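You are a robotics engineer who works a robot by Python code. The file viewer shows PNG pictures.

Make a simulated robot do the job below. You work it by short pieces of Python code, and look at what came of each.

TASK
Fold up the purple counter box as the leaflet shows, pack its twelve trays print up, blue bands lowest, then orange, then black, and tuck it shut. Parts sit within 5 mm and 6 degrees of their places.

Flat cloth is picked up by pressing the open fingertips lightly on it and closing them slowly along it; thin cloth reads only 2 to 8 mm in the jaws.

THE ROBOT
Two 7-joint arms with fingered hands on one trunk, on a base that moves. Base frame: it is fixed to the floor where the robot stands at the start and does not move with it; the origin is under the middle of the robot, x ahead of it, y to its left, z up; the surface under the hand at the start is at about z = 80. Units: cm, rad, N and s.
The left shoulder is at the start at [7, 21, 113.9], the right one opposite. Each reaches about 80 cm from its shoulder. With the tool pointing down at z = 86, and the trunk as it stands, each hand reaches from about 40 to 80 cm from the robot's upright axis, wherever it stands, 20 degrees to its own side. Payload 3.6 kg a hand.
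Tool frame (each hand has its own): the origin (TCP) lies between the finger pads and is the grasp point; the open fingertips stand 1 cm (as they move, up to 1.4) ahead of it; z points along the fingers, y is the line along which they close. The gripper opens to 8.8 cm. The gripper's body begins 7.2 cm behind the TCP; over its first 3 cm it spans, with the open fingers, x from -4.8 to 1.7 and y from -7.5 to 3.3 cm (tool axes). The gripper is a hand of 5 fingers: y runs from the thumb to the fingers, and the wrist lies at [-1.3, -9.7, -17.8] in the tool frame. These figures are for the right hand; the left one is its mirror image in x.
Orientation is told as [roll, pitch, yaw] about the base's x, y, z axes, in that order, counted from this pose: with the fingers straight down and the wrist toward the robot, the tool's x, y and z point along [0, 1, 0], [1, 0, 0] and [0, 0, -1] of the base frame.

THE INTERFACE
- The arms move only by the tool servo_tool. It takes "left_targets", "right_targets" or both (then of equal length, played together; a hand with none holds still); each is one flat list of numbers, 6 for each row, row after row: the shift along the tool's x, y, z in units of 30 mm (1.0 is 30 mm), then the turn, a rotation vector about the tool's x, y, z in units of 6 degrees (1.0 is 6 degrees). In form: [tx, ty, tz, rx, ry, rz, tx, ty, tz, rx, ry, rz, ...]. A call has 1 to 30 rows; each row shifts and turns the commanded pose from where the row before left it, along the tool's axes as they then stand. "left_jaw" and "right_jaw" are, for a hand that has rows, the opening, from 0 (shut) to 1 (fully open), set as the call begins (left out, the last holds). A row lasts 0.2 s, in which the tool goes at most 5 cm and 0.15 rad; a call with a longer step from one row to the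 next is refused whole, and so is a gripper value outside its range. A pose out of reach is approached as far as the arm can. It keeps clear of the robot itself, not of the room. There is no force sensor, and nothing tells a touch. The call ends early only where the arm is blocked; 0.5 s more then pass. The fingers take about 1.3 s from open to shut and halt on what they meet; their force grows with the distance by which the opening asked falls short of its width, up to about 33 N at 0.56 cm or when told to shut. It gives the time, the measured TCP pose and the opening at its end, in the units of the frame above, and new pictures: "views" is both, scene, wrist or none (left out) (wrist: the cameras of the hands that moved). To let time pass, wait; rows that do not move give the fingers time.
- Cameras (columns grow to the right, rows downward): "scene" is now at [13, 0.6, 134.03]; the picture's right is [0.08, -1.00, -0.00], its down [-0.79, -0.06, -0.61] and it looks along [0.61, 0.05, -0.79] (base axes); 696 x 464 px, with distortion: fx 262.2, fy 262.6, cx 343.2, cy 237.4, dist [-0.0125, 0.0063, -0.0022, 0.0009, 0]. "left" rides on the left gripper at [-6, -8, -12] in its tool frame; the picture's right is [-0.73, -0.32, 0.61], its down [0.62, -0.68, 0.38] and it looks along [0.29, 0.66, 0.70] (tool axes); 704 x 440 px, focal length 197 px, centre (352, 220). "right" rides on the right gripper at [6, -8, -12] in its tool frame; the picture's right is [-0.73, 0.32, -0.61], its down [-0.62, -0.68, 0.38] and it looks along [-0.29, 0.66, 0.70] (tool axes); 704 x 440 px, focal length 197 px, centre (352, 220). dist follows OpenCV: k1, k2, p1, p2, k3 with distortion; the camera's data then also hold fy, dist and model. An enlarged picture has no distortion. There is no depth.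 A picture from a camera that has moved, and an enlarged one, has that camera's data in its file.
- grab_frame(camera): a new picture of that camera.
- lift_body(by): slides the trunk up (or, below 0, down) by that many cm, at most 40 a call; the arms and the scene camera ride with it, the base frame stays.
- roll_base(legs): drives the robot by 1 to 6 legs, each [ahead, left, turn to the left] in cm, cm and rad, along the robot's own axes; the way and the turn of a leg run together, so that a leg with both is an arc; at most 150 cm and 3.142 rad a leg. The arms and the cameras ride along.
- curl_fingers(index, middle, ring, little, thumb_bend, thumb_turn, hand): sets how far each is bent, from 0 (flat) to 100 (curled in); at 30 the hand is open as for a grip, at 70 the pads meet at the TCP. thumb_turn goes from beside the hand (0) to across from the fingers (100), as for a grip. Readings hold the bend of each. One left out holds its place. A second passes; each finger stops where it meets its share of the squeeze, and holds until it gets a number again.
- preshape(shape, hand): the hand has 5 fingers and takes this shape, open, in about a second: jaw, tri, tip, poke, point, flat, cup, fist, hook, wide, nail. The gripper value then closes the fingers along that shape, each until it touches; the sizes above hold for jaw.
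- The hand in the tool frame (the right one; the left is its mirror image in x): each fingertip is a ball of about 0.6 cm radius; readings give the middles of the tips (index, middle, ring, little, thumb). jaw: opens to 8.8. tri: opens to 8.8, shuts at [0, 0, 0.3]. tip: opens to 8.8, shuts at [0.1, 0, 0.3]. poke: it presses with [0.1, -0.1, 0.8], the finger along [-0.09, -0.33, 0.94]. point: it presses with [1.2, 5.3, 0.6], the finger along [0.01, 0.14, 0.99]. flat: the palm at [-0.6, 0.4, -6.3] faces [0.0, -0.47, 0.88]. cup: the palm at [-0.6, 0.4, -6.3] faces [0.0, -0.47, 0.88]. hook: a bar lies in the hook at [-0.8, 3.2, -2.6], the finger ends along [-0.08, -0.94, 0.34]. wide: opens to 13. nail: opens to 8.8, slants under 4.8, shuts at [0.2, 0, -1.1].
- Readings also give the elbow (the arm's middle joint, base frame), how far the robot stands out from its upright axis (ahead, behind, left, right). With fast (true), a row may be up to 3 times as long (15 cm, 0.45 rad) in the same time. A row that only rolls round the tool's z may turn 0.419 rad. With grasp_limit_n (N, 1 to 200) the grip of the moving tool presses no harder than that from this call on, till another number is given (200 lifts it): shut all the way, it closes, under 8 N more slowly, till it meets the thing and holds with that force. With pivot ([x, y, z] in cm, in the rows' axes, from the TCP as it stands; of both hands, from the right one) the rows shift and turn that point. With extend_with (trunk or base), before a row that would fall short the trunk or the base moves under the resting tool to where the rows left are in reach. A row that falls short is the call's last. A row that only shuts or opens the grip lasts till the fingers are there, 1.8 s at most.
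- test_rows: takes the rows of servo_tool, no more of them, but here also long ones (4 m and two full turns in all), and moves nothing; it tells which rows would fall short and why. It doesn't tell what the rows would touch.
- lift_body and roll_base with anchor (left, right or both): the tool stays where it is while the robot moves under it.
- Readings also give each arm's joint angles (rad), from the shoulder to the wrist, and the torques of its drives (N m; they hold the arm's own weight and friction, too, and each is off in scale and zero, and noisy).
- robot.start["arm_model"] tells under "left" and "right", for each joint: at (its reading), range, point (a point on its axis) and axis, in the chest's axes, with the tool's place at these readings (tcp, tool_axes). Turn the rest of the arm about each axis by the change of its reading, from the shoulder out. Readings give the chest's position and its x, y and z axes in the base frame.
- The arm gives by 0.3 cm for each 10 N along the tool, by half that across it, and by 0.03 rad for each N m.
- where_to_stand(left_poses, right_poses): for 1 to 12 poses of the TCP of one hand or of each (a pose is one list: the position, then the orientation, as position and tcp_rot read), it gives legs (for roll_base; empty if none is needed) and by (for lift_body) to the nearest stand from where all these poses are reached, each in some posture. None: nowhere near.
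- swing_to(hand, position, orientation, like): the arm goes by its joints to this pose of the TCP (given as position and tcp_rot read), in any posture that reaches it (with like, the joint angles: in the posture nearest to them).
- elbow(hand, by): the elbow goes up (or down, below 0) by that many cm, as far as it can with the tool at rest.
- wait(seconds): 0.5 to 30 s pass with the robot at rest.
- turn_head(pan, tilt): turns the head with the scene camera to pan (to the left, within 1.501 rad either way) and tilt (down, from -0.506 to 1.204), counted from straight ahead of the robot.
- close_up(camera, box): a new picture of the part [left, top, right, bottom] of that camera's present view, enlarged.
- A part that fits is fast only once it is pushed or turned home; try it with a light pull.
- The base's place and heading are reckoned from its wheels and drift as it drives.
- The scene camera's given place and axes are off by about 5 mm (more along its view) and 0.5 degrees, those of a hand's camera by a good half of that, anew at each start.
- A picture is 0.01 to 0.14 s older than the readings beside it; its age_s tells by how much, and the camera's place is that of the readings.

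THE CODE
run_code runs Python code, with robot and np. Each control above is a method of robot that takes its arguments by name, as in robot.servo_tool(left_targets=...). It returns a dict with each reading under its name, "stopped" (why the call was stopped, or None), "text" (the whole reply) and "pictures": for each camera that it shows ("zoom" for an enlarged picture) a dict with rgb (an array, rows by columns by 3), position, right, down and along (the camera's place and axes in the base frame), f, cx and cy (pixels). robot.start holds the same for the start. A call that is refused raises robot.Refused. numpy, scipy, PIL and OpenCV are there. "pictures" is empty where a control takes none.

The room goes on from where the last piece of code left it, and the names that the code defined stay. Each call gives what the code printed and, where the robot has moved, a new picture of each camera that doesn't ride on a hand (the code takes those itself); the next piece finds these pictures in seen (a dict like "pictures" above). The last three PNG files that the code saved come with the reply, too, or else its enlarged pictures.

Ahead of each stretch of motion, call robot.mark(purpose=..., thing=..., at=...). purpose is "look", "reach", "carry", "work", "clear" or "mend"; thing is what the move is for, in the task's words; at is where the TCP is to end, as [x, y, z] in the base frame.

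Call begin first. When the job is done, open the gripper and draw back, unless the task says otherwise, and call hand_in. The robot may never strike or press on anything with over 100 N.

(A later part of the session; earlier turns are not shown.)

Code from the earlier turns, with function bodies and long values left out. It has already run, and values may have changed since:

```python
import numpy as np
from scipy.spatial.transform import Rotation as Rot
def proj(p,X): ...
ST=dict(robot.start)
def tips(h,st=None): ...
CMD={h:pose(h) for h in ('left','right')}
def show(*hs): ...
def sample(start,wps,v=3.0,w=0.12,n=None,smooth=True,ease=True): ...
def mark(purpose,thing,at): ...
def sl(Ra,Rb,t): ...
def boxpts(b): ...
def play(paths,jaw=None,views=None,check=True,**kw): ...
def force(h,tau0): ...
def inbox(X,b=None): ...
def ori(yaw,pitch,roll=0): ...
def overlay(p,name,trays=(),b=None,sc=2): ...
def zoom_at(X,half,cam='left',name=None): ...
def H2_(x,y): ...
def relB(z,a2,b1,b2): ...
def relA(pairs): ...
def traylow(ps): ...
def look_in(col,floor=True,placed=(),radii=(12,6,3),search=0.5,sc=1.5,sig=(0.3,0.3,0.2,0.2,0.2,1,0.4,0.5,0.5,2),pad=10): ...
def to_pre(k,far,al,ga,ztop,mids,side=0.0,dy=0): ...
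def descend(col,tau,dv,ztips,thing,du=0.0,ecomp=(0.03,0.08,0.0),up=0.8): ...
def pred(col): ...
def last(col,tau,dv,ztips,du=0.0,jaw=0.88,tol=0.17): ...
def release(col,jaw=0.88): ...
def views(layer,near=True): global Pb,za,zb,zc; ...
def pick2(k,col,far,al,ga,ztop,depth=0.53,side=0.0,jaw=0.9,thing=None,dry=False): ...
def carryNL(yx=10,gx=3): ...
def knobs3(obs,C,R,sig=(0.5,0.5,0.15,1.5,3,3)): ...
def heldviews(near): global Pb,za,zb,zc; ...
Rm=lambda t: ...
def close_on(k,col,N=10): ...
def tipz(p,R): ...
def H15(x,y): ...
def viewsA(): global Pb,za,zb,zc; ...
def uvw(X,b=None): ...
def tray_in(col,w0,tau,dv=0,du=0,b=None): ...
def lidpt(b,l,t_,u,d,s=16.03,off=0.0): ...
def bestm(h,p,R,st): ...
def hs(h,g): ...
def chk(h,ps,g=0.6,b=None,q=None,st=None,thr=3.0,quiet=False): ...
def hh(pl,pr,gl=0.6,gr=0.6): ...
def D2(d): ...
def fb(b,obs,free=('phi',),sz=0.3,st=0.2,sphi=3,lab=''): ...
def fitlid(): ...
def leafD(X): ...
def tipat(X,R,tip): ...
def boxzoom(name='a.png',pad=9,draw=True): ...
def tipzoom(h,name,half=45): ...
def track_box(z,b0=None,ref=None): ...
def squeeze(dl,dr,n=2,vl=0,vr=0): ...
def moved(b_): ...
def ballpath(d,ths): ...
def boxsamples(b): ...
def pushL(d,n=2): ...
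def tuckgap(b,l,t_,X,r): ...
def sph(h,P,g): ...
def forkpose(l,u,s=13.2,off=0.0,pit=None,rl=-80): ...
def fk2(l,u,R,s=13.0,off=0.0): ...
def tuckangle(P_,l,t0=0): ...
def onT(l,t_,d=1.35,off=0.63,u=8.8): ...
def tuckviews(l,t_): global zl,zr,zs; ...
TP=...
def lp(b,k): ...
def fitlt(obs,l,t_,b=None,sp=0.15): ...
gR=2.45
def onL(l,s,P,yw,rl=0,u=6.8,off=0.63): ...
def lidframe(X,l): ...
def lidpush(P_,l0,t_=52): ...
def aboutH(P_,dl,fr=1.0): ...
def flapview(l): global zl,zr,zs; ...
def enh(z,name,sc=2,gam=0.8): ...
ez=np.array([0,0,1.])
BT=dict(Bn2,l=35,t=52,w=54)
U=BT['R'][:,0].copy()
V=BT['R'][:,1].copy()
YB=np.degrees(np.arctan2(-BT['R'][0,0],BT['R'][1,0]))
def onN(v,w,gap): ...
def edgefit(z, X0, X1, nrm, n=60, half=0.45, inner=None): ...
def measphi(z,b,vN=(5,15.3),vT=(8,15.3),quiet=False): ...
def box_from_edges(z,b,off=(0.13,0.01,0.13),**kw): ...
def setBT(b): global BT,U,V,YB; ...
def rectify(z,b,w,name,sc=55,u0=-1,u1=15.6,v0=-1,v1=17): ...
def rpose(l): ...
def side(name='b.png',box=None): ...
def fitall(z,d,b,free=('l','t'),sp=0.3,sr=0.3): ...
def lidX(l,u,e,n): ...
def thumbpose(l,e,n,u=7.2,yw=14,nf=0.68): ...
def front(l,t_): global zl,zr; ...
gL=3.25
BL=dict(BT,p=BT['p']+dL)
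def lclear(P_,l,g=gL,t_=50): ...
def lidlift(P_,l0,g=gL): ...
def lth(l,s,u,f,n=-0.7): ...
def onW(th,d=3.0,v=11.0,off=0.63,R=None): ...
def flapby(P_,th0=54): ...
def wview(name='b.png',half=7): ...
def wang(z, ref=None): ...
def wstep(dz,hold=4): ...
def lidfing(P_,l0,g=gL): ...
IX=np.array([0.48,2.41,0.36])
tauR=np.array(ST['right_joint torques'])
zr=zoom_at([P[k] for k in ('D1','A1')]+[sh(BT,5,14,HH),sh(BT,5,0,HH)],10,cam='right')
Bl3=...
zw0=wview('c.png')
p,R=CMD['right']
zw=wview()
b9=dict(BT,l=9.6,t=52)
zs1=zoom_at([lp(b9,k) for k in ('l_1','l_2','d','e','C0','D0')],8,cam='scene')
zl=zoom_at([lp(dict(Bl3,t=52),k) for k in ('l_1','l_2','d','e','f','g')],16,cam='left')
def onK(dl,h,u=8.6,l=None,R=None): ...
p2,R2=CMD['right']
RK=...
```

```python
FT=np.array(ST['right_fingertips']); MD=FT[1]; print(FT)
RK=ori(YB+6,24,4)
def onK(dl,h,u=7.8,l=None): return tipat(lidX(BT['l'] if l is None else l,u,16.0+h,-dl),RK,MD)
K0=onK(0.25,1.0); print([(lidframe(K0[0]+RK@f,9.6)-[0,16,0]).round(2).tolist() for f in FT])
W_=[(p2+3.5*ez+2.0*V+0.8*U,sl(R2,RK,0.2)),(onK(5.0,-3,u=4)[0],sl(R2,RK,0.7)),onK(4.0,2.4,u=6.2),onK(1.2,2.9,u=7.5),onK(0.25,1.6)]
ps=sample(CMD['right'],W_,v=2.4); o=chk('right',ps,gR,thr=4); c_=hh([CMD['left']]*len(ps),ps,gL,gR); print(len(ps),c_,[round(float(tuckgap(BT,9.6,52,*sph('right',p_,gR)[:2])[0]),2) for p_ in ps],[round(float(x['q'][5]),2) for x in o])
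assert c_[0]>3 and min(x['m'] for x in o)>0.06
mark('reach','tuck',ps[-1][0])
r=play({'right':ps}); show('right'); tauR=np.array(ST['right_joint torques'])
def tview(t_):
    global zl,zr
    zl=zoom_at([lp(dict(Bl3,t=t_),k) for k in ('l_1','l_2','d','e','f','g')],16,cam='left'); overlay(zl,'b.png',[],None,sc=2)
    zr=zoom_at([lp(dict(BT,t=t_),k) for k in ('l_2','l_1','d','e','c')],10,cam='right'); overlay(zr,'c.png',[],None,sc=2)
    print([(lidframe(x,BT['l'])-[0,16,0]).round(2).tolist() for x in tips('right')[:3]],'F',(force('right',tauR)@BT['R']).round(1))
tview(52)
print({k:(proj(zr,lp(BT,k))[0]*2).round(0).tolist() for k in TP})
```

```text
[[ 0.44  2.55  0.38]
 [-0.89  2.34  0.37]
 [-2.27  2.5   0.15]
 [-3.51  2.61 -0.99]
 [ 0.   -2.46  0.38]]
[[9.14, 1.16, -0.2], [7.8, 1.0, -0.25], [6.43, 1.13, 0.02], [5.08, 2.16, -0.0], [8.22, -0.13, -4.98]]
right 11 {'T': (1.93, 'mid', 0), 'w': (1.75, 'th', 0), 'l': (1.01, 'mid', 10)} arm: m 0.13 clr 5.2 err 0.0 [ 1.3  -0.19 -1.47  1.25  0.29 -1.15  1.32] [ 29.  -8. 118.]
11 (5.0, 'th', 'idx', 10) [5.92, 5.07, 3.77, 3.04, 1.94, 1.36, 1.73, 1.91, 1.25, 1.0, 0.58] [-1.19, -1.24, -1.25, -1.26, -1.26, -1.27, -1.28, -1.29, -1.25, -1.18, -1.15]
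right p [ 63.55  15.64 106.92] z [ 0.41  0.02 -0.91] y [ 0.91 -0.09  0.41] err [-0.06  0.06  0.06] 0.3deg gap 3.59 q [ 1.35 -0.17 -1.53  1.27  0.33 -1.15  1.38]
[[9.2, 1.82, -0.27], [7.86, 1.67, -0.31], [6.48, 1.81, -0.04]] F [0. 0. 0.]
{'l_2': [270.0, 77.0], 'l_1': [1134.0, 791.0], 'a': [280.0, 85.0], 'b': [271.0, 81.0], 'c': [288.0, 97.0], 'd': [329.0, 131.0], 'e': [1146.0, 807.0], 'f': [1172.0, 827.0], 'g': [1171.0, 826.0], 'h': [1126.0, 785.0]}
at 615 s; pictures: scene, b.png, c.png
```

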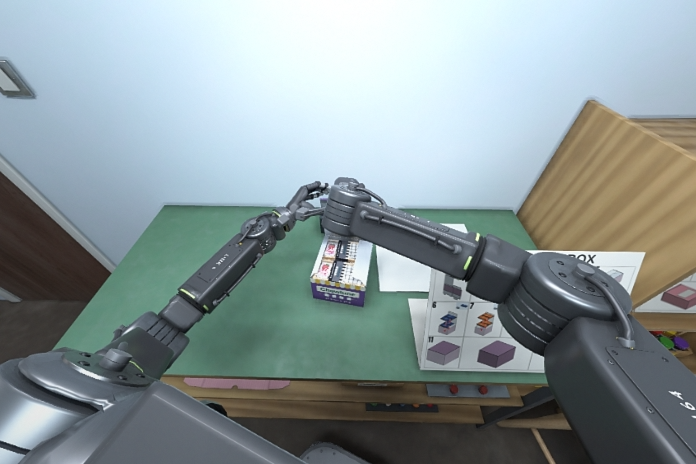

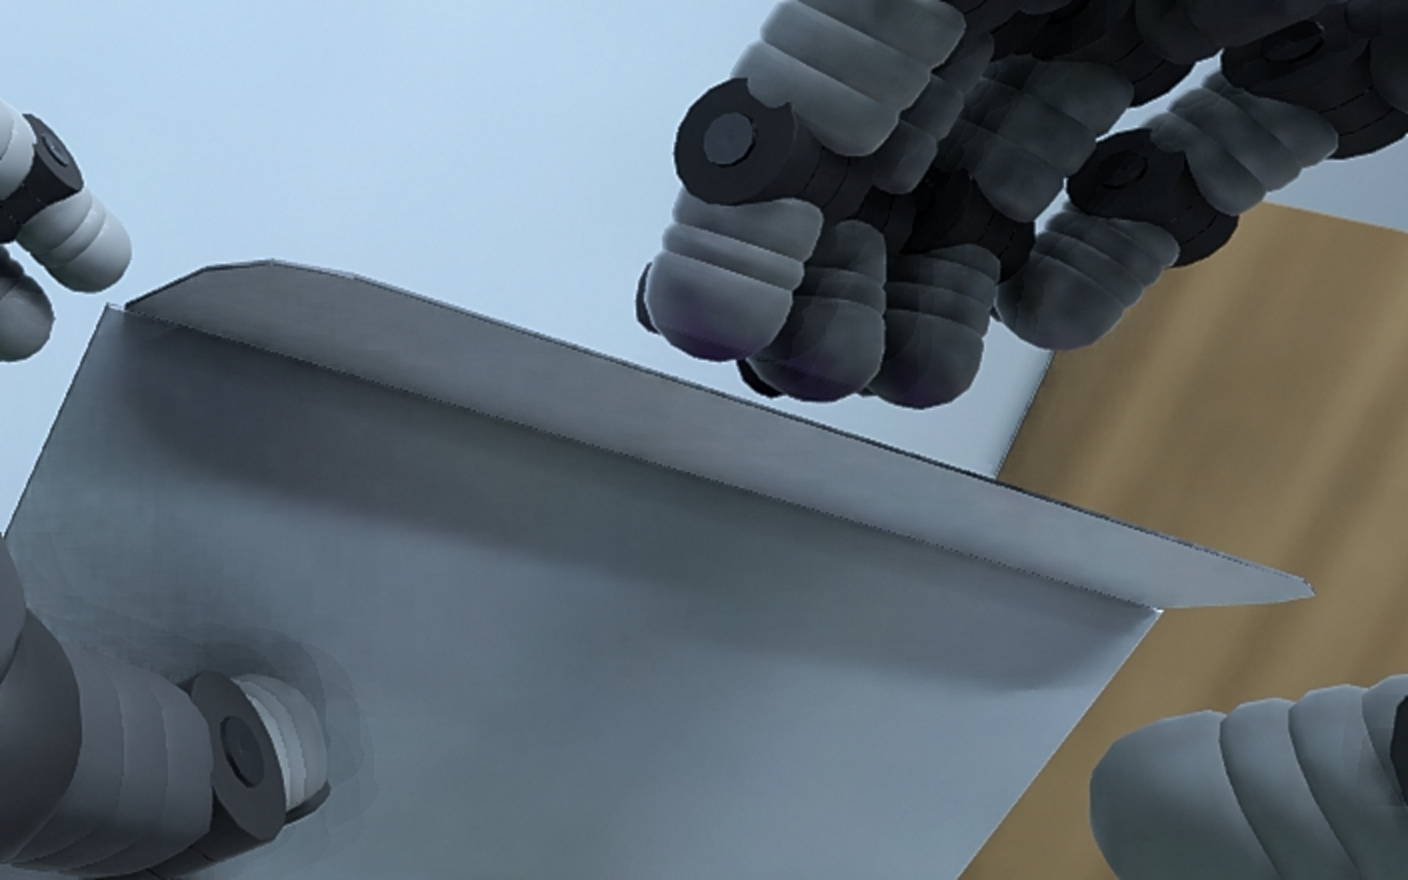

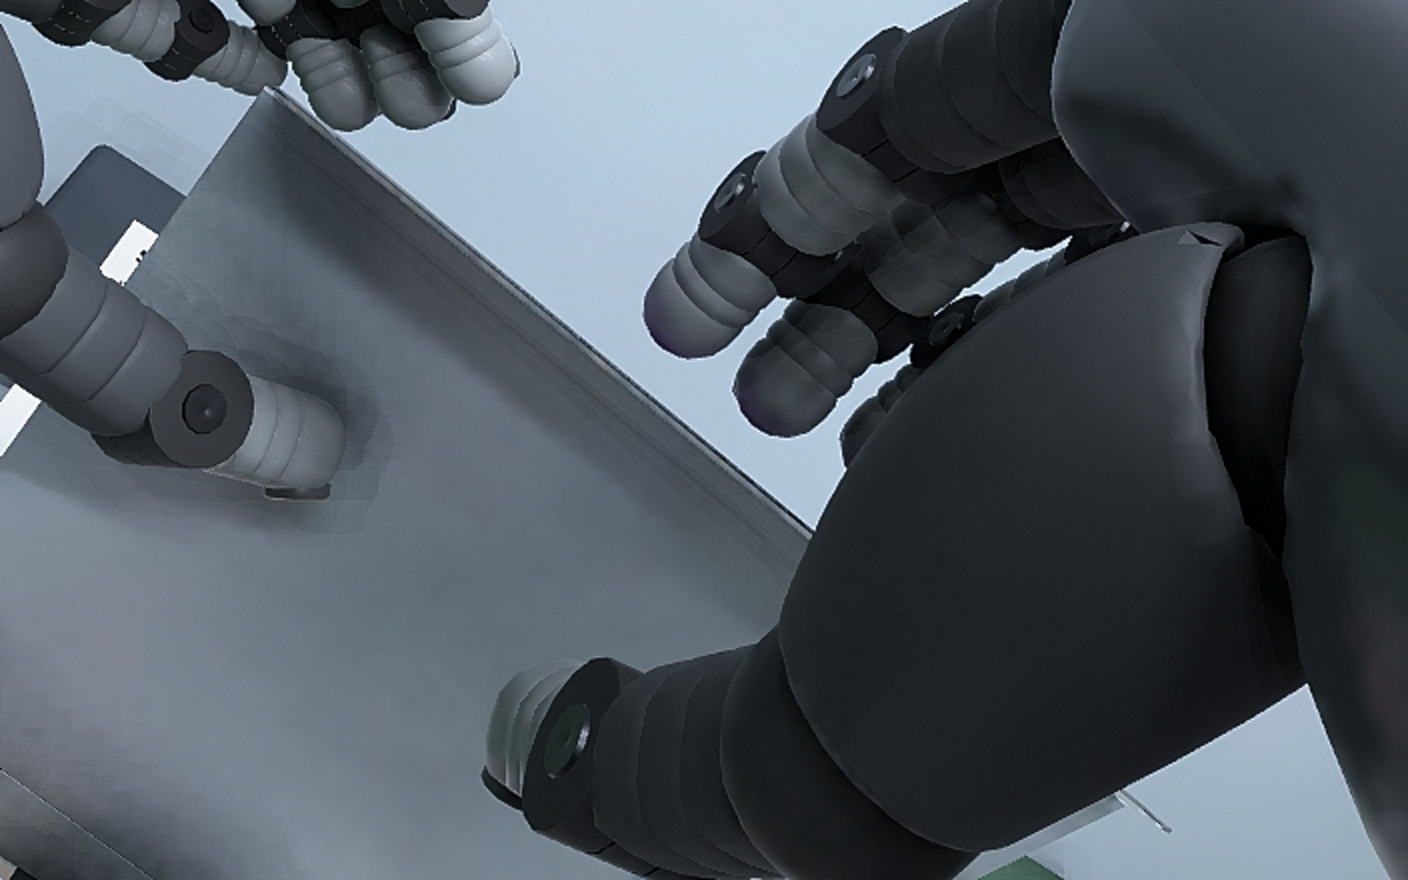

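```python
def rayof(z,uv):
    u,v=H2_(*uv); d=np.array(z['along'])+np.array(z['right'])*(u-z['cx'])/z['f']+np.array(z['down'])*(v-z['cy'])/z['f']; return d/np.linalg.norm(d)
def offs(obs,X,l):
    a=np.radians(l); eh=np.sin(a)*V+np.cos(a)*ez; ed=np.cos(a)*V-np.sin(a)*ez; A=[];b=[]
    for z,p1,p2_,c in obs:
        n=np.cross(rayof(z,p1),rayof(z,p2_)); n/=np.linalg.norm(n); A.append([n@ed,n@eh]); b.append(n@rayof(z,c)*np.linalg.norm(X-z['position']))
    return np.linalg.solve(A,b).round(2),np.round(A,2)
T_=tips('right')
print(offs([(zl,(108,304),(1160,610),(720,288)),(zr,(268,88),(812,540),(692,309))],T_[0],9.6))
print(offs([(zl,(108,304),(1160,610),(817,335)),(zr,(268,88),(812,540),(785,385))],T_[1],9.6))
print('r',73/2/zl['f']*np.linalg.norm(T_[0]-zl['position'])*(rayof(zl,(720,288))@zl['along']),48/2/zr['f']*np.linalg.norm(T_[0]-zr['position']))
Blt=fitall(zl,{'l_2':(108,304),'l_1':(1160,610),'b':(206,267),'c':(272,261),'d':(355,274),'e':(1306,580),'f':(1314,594)},dict(Bl3,t=52),free=('t',),sp=0.2,sr=0.3)
```

```text
(array([0.9 , 2.25]), array([[ 0.36, -0.93],
       [ 0.64, -0.77]]))
(array([0.53, 1.98]), array([[ 0.36, -0.93],
       [ 0.64, -0.77]]))
r 0.6960562513211731 0.5564891857787796
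shift uvw [-0.07  0.14 -0.04] rot [ 0.02 -0.06  0.57] {'t': '47.8+-0.6'} {'l_2': [1.0, 0.0], 'l_1': [0.0, -0.0], 'b': [3.0, -0.0], 'c': [-1.0, 0.0], 'd': [-3.0, -0.0], 'e': [1.0, 2.0], 'f': [-1.0, -1.0]}
at 615 s; pictures: none, as the robot has not moved
```

```python
a_=np.radians(9.6); eh=np.sin(a_)*V+np.cos(a_)*ez; ed=np.cos(a_)*V-np.sin(a_)*ez
def tstep(dh,dd=0,n=2,hold=1,t_=80):
    p,R=CMD['right']; P_=(p-dh*eh+dd*ed,R); play({'right':sample(CMD['right'],[P_],n=n)+[P_]*hold},check=False); tview(t_)
    for t in (70,80,90,100,110): print(t,{k:(proj(zl,lp(dict(Blt,t=t),k))[0]*2).round(0).tolist() for k in ('c','f')},end=' ')
    print('l_2',(proj(zl,lp(Blt,'l_2'))[0]*2).round(0),'l_1',(proj(zl,lp(Blt,'l_1'))[0]*2).round(0))
mark('work','tuck',CMD['right'][0]-1.5*eh)
tstep(1.05,-0.08,n=3)
```

```text
[[9.18, 0.78, -0.16], [7.77, 0.66, -0.04], [6.47, 0.76, 0.08]] F [-0.1  0.2 -1.3]
70 {'c': [256.0, 307.0], 'f': [1319.0, 613.0]} 80 {'c': [242.0, 347.0], 'f': [1309.0, 640.0]} 90 {'c': [226.0, 384.0], 'f': [1294.0, 664.0]} 100 {'c': [208.0, 417.0], 'f': [1273.0, 684.0]} 110 {'c': [189.0, 444.0], 'f': [1249.0, 700.0]} l_2 [111. 260.] l_1 [1167.  565.]
at 617 s; pictures: scene, b.png, c.png
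```

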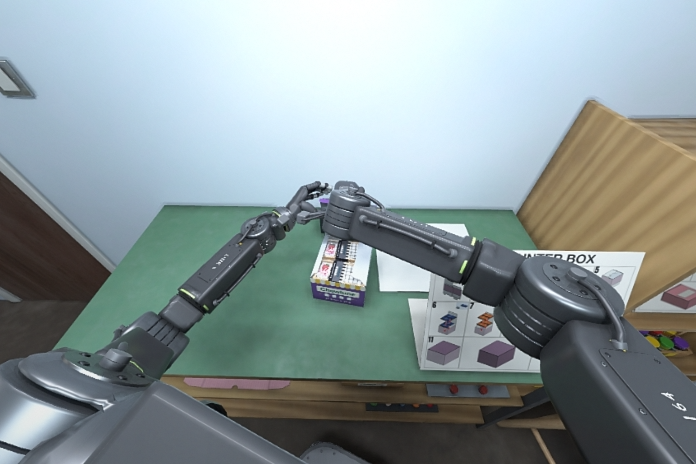

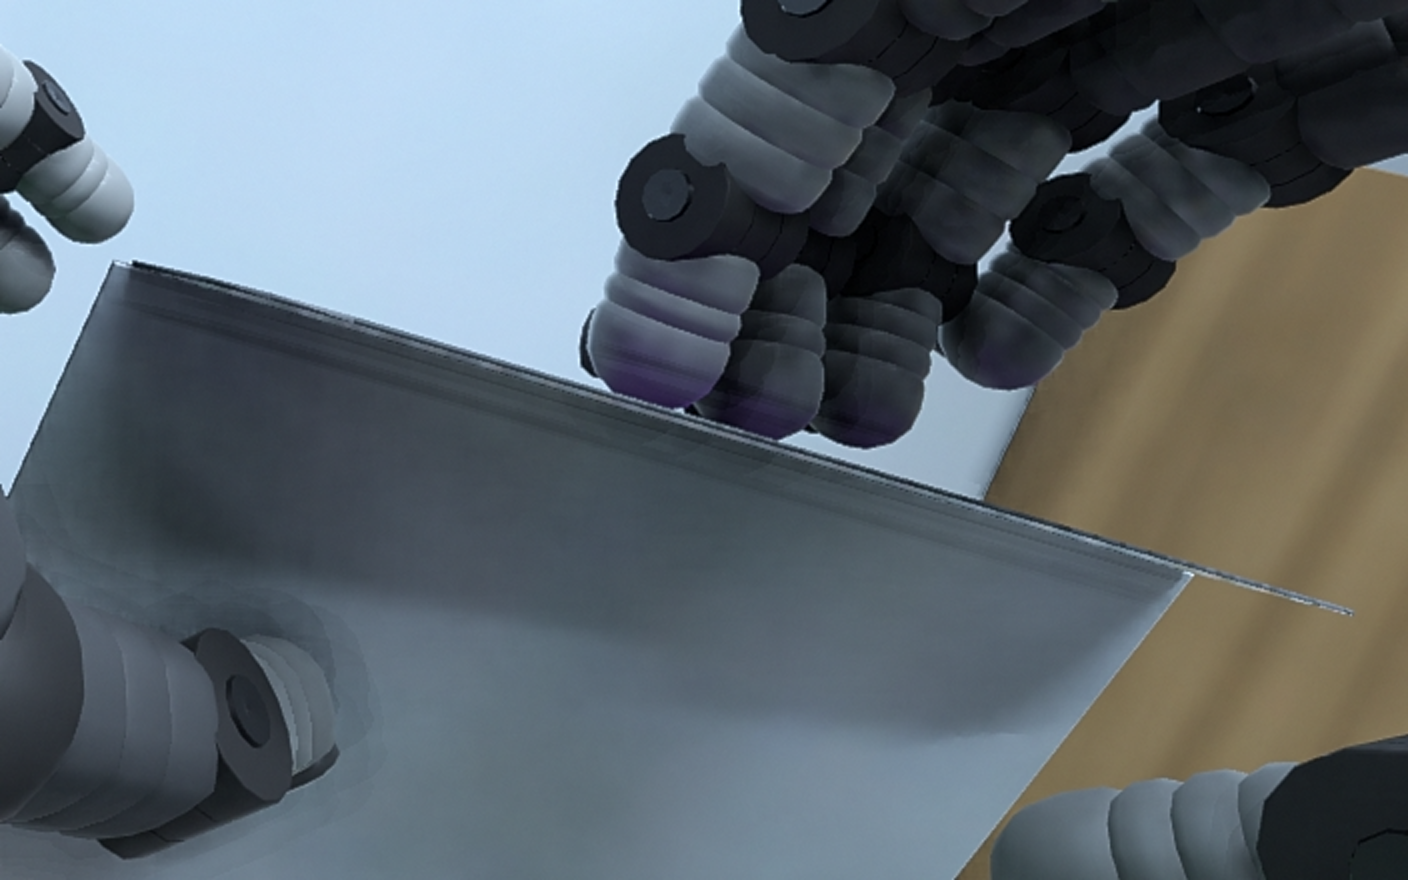

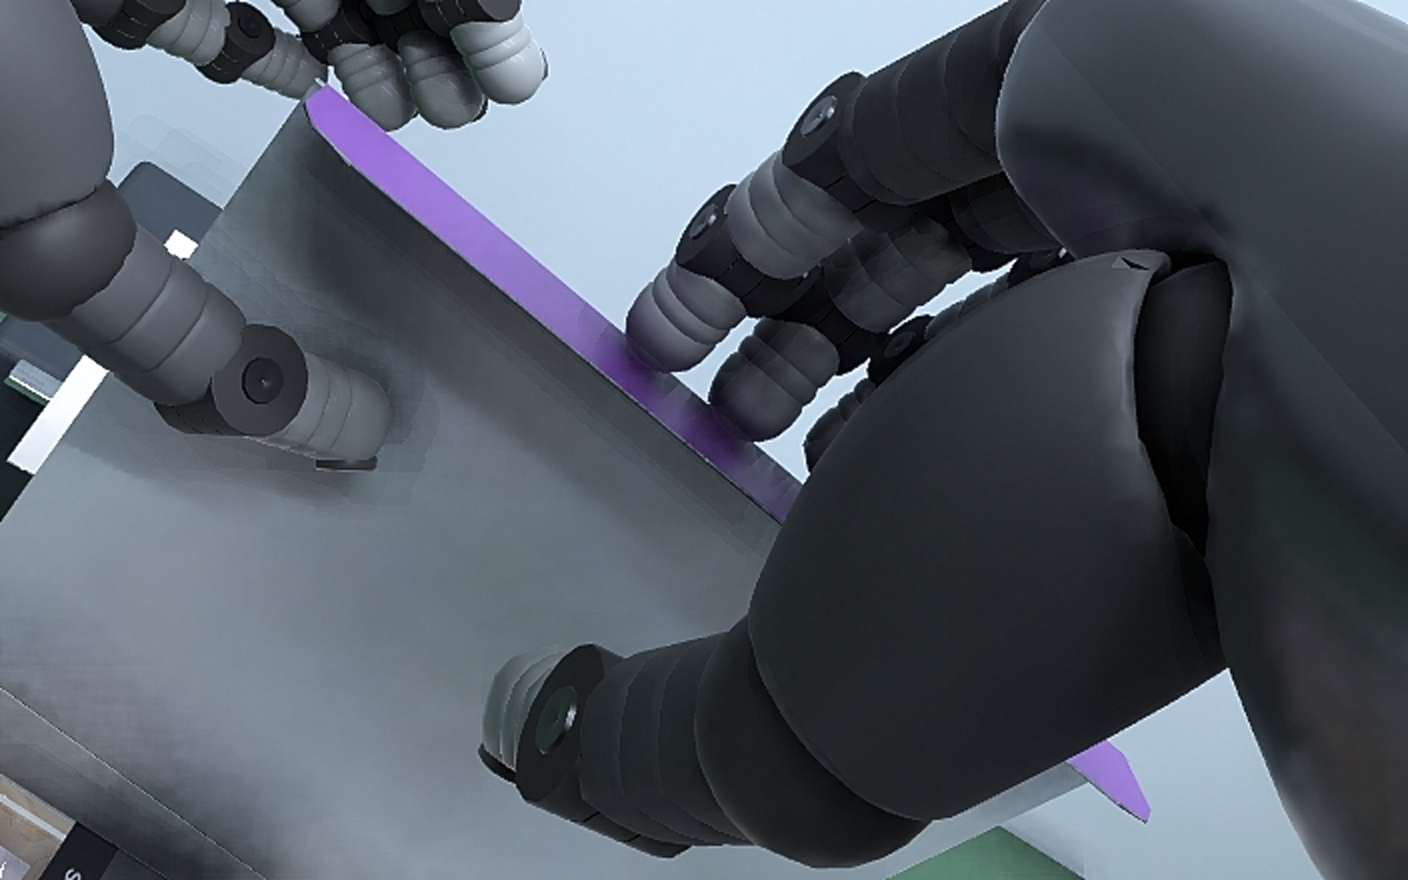

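```python
zs1=boxzoom(draw=False); overlay(zs1,'a.png',[],None,sc=2); measphi(zs1,BT,vN=(5,15.3),vT=(7,15.3)); show()
print([(inbox(x,BL)).round(2) for x in tips('left')[[4]]], ST['left_bend'])
```

```text
yaw -12.03 phiN 90.17 phiT 89.66 [(60, np.float64(0.006)), (60, np.float64(0.04)), (60, np.float64(0.026))] offs N 0.14 T -0.02 F 0.13
left p [ 69.99  18.58 103.59] z [ 0.22 -0.95 -0.24] y [0.89 0.09 0.44] err [-0.09 -0.    0.16] 0.2deg gap 5.13 q [ 0.24  0.68 -0.19  1.51 -0.82  0.26  2.58]
right p [ 63.83  15.57 105.9 ] z [ 0.41  0.02 -0.91] y [ 0.91 -0.09  0.41] err [-0.03  0.05  0.06] 0.3deg gap 3.58 q [ 1.33 -0.18 -1.54  1.24  0.31 -1.12  1.39]
[array([11.26,  2.6 , 22.01])] [47.0, 46.0, 46.0, 45.0, 47.0, 99.0]
at 617 s; pictures: a.png
```

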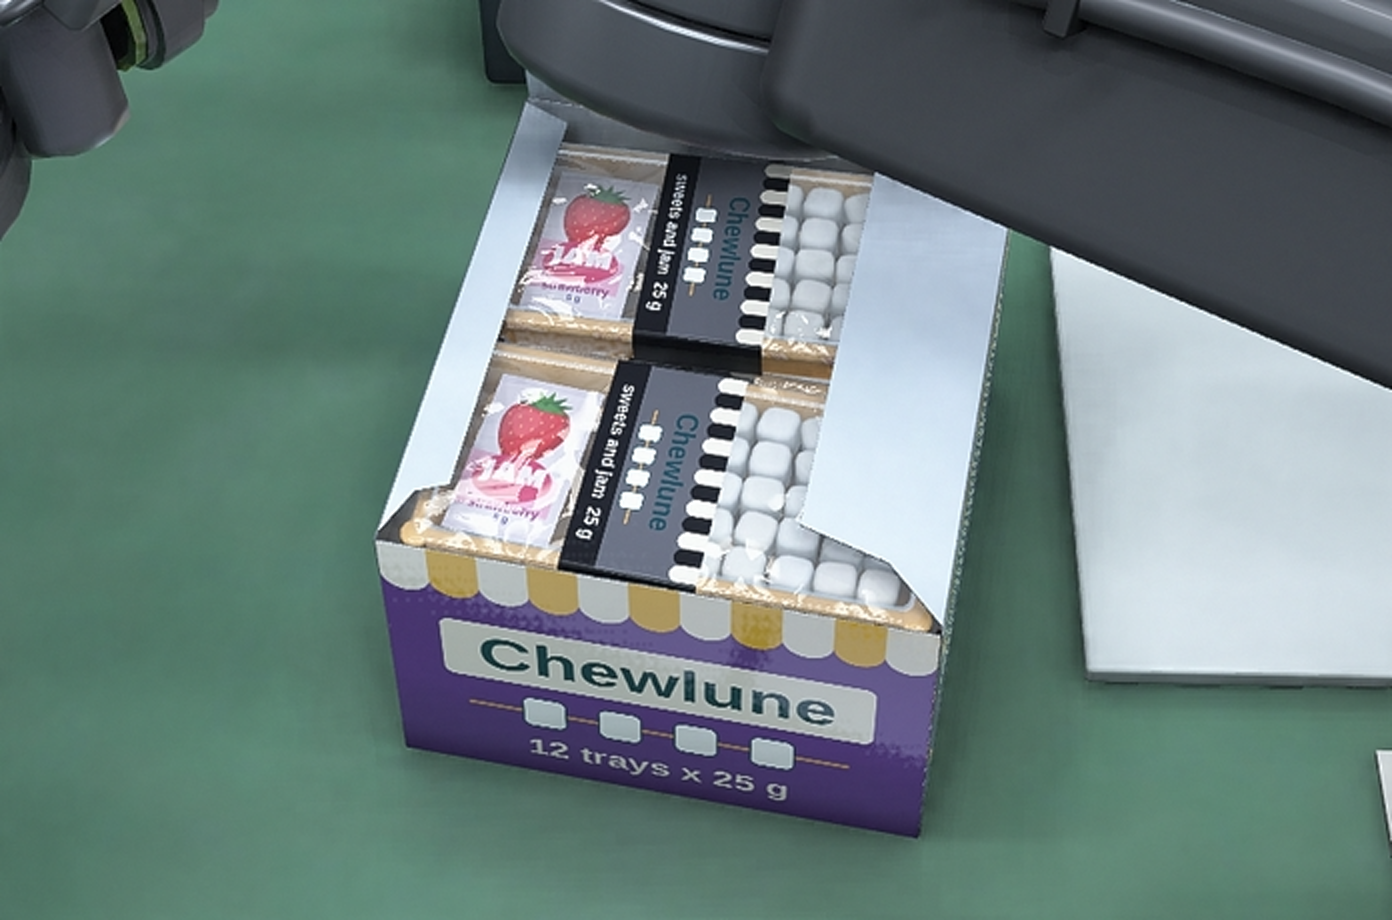

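```python
BT['l']=10.5
Blt=fitall(zl,{'l_2':(114,262),'l_1':(1190,572),'f':(1353,612)},dict(Blt,t=67),free=('l','t'),sp=0.03,sr=0.05)
tstep(0.3,0.14,n=2)
```

```text
shift uvw [0.06 0.01 0.09] rot [-0.03 -0.02  0.01] {'l': '10.6+-0.2', 't': '65.3+-0.9'} {'l_2': [2.0, 1.0], 'l_1': [0.0, 1.0], 'f': [-2.0, -0.0]}
[[9.15, 0.68, -0.14], [7.82, 0.55, 0.12], [6.49, 0.56, 0.21]] F [-1.6  2.4 -3.4]
70 {'c': [260.0, 316.0], 'f': [1347.0, 626.0]} 80 {'c': [246.0, 357.0], 'f': [1336.0, 653.0]} 90 {'c': [229.0, 394.0], 'f': [1320.0, 677.0]} 100 {'c': [210.0, 428.0], 'f': [1298.0, 697.0]} 110 {'c': [190.0, 455.0], 'f': [1273.0, 713.0]} l_2 [112. 263.] l_1 [1190.  573.]
at 618 s; pictures: scene, b.png, c.png
```

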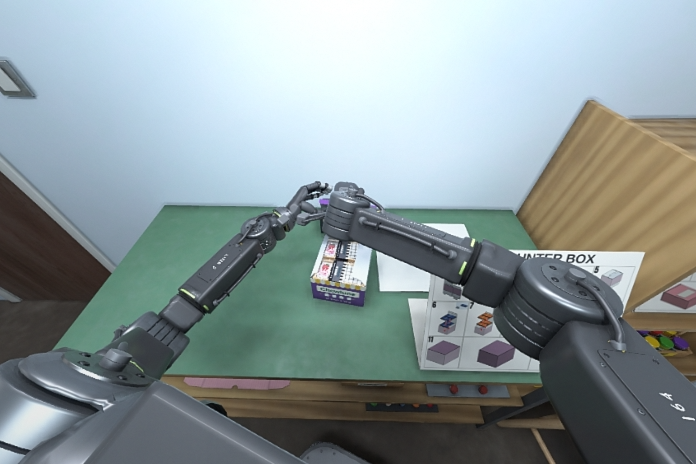

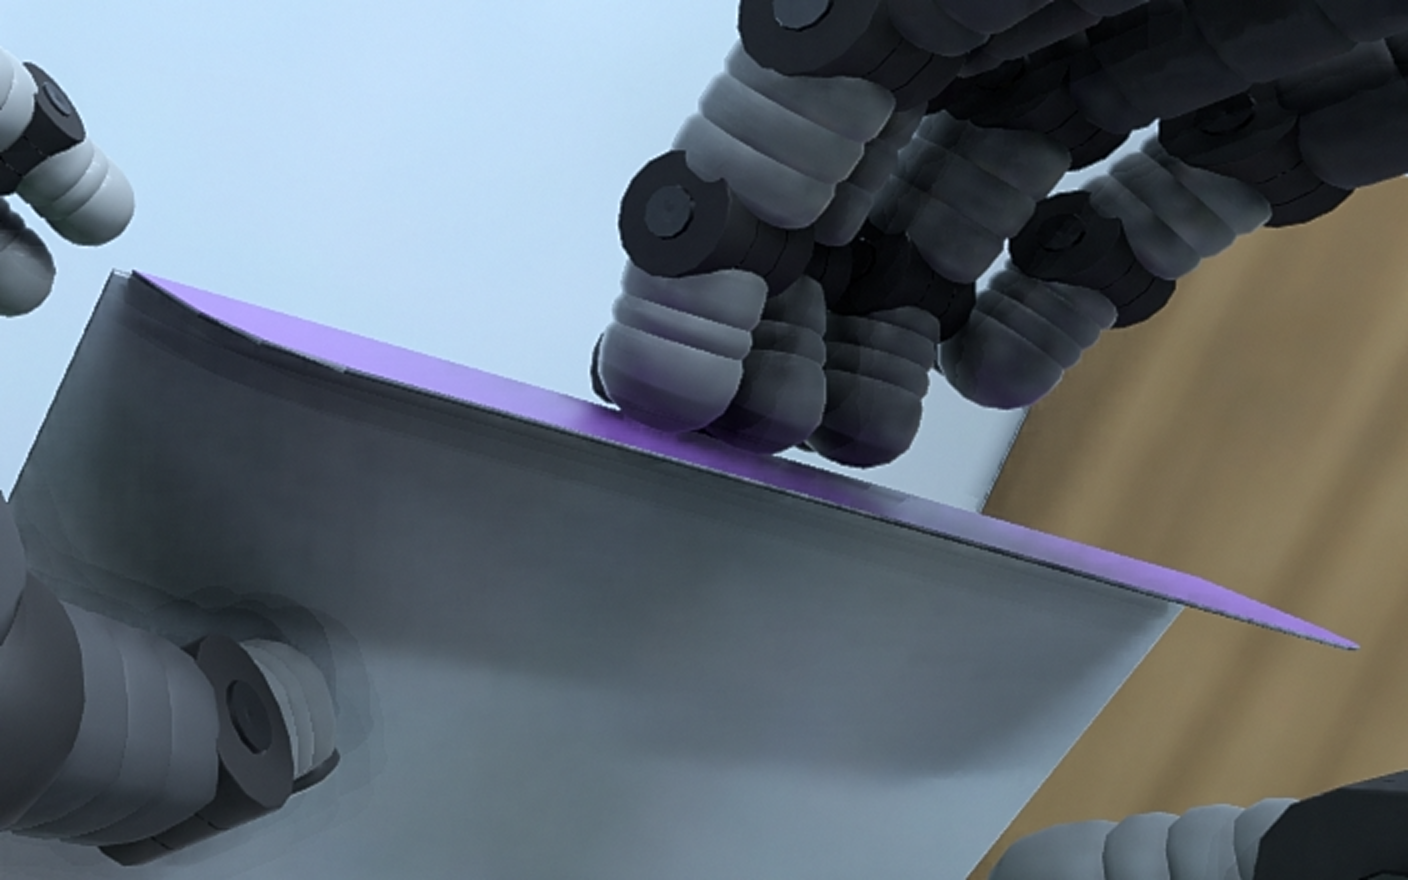

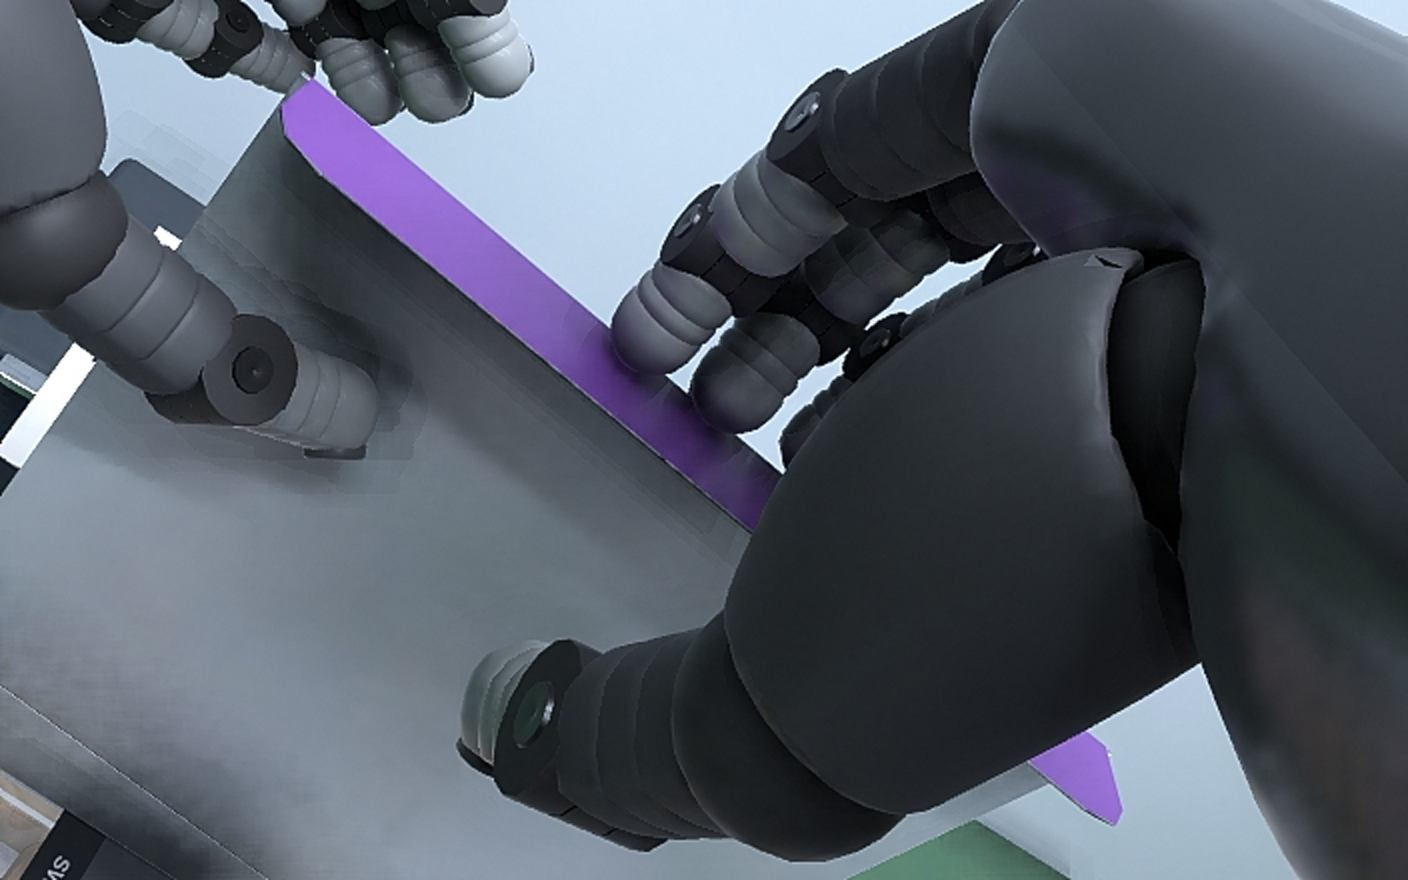

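```python
tstep(0.22,-0.02,n=2); print(ST['right_bend']); zs1=boxzoom(draw=False); measphi(zs1,BT,vN=(5,15.3),vT=(7,15.3));
```

```text
[[9.26, 0.7, -0.24], [7.83, 0.56, 0.05], [6.5, 0.59, 0.17]] F [-1.7  2.6 -7.8]
70 {'c': [261.0, 320.0], 'f': [1348.0, 626.0]} 80 {'c': [247.0, 361.0], 'f': [1338.0, 654.0]} 90 {'c': [230.0, 399.0], 'f': [1321.0, 678.0]} 100 {'c': [212.0, 432.0], 'f': [1300.0, 698.0]} 110 {'c': [192.0, 459.0], 'f': [1274.0, 713.0]} l_2 [112. 266.] l_1 [1190.  574.]
[54.0, 53.0, 53.0, 54.0, 54.0, 100.0]
yaw -12.06 phiN 90.15 phiT 89.80 [(60, np.float64(0.006)), (60, np.float64(0.03)), (60, np.float64(0.026))] offs N 0.13 T -0.02 F 0.11
at 619 s; pictures: scene, b.png, c.png
```

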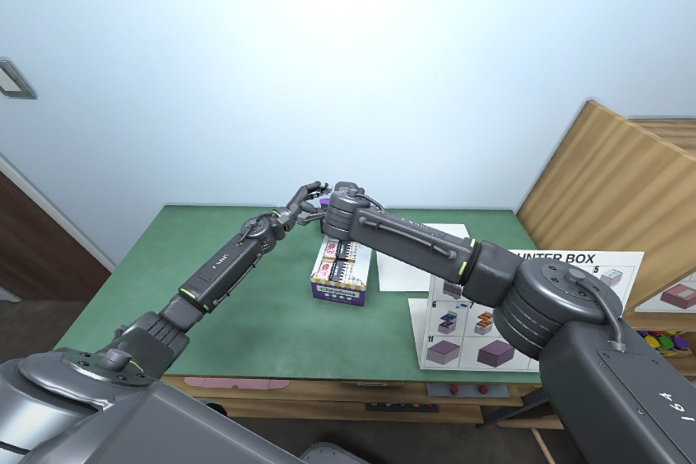

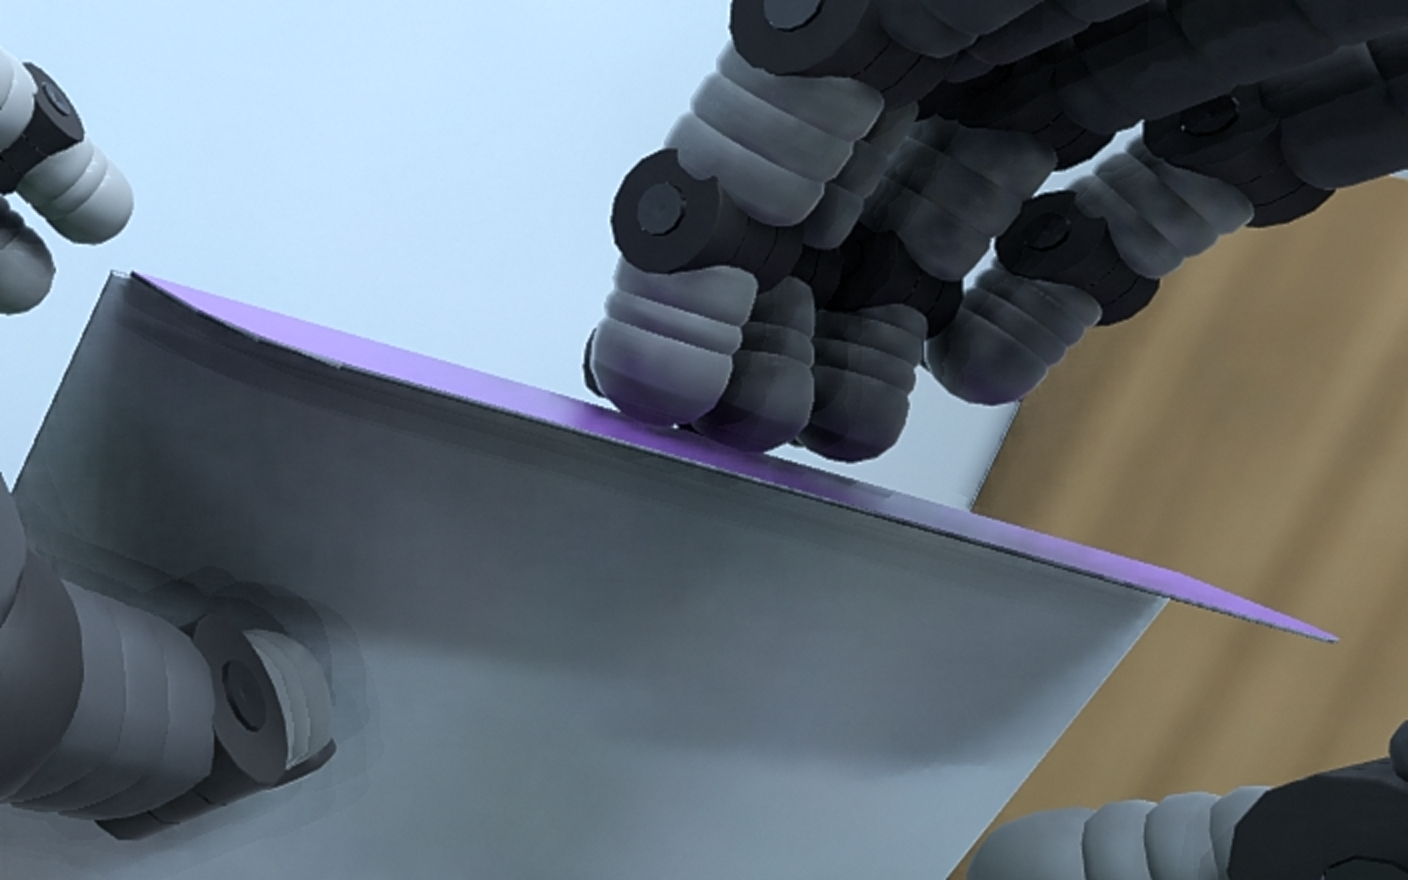

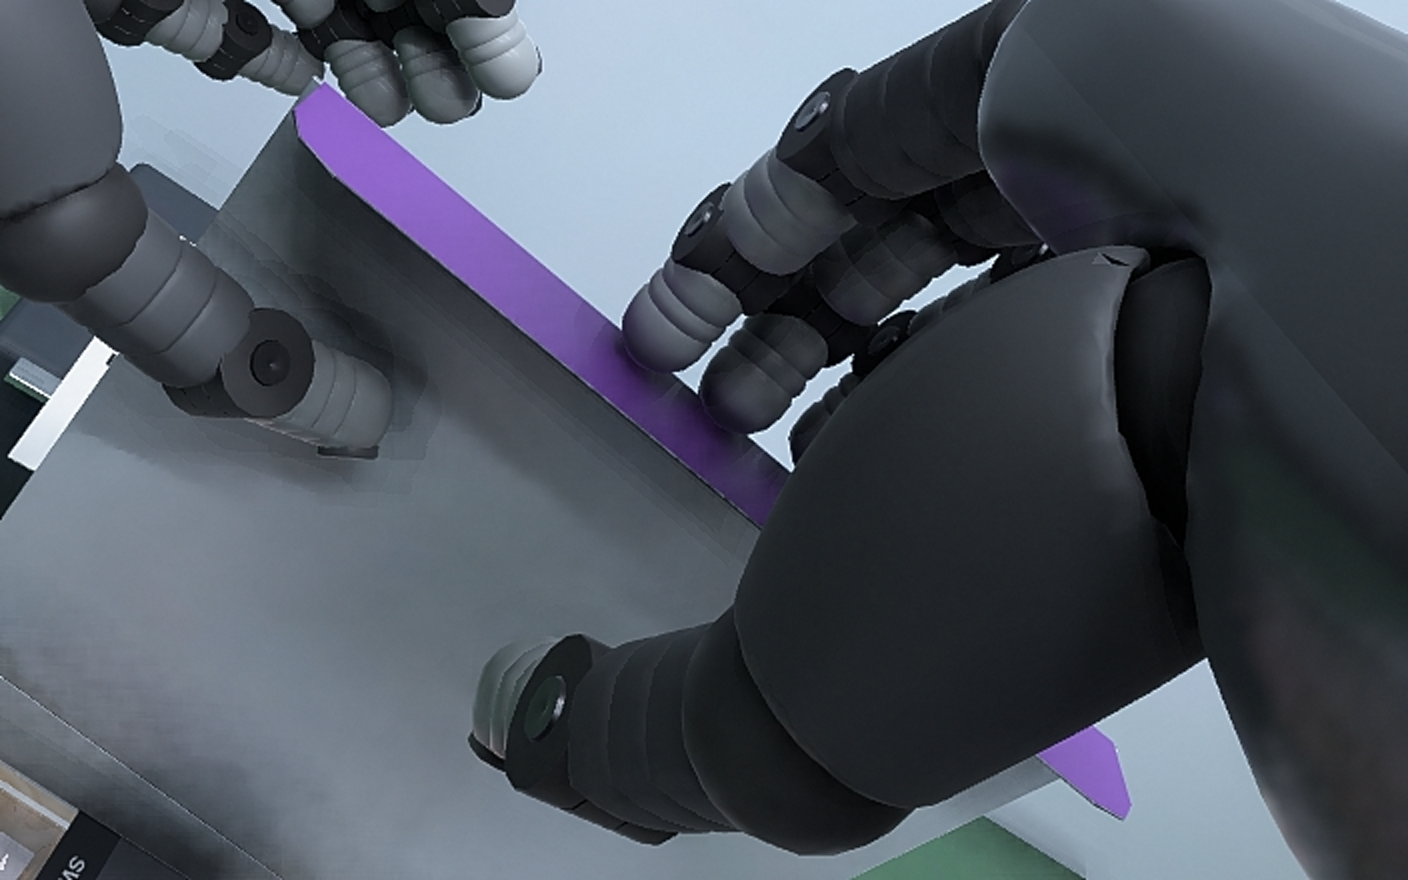

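```python
def troll(dg,n=2,hold=2,t_=90):
    p,R=CMD['right']; c=p+R@MD; Q=Rot.from_rotvec(np.radians(dg)*ed).as_matrix(); P_=(c+Q@(p-c),Q@R)
    play({'right':sample(CMD['right'],[P_],n=n)+[P_]*hold}); tview(t_)
    for t in (80,90,100,110): print(t,{k:(proj(zl,lp(dict(Blt,t=t),k))[0]*2).round(0).tolist() for k in ('c','f')},end=' ')
    print('l_2',(proj(zl,lp(Blt,'l_2'))[0]*2).round(0),'l_1',(proj(zl,lp(Blt,'l_1'))[0]*2).round(0))
troll(5)
```

```text
[[9.27, 0.57, -0.23], [7.87, 0.55, -0.11], [6.51, 0.71, 0.19]] F [-2.9  3.7 -7.1]
80 {'c': [249.0, 347.0], 'f': [1354.0, 642.0]} 90 {'c': [232.0, 385.0], 'f': [1337.0, 667.0]} 100 {'c': [213.0, 419.0], 'f': [1315.0, 687.0]} 110 {'c': [194.0, 446.0], 'f': [1290.0, 703.0]} l_2 [113. 251.] l_1 [1204.  562.]
at 621 s; pictures: scene, b.png, c.png
```

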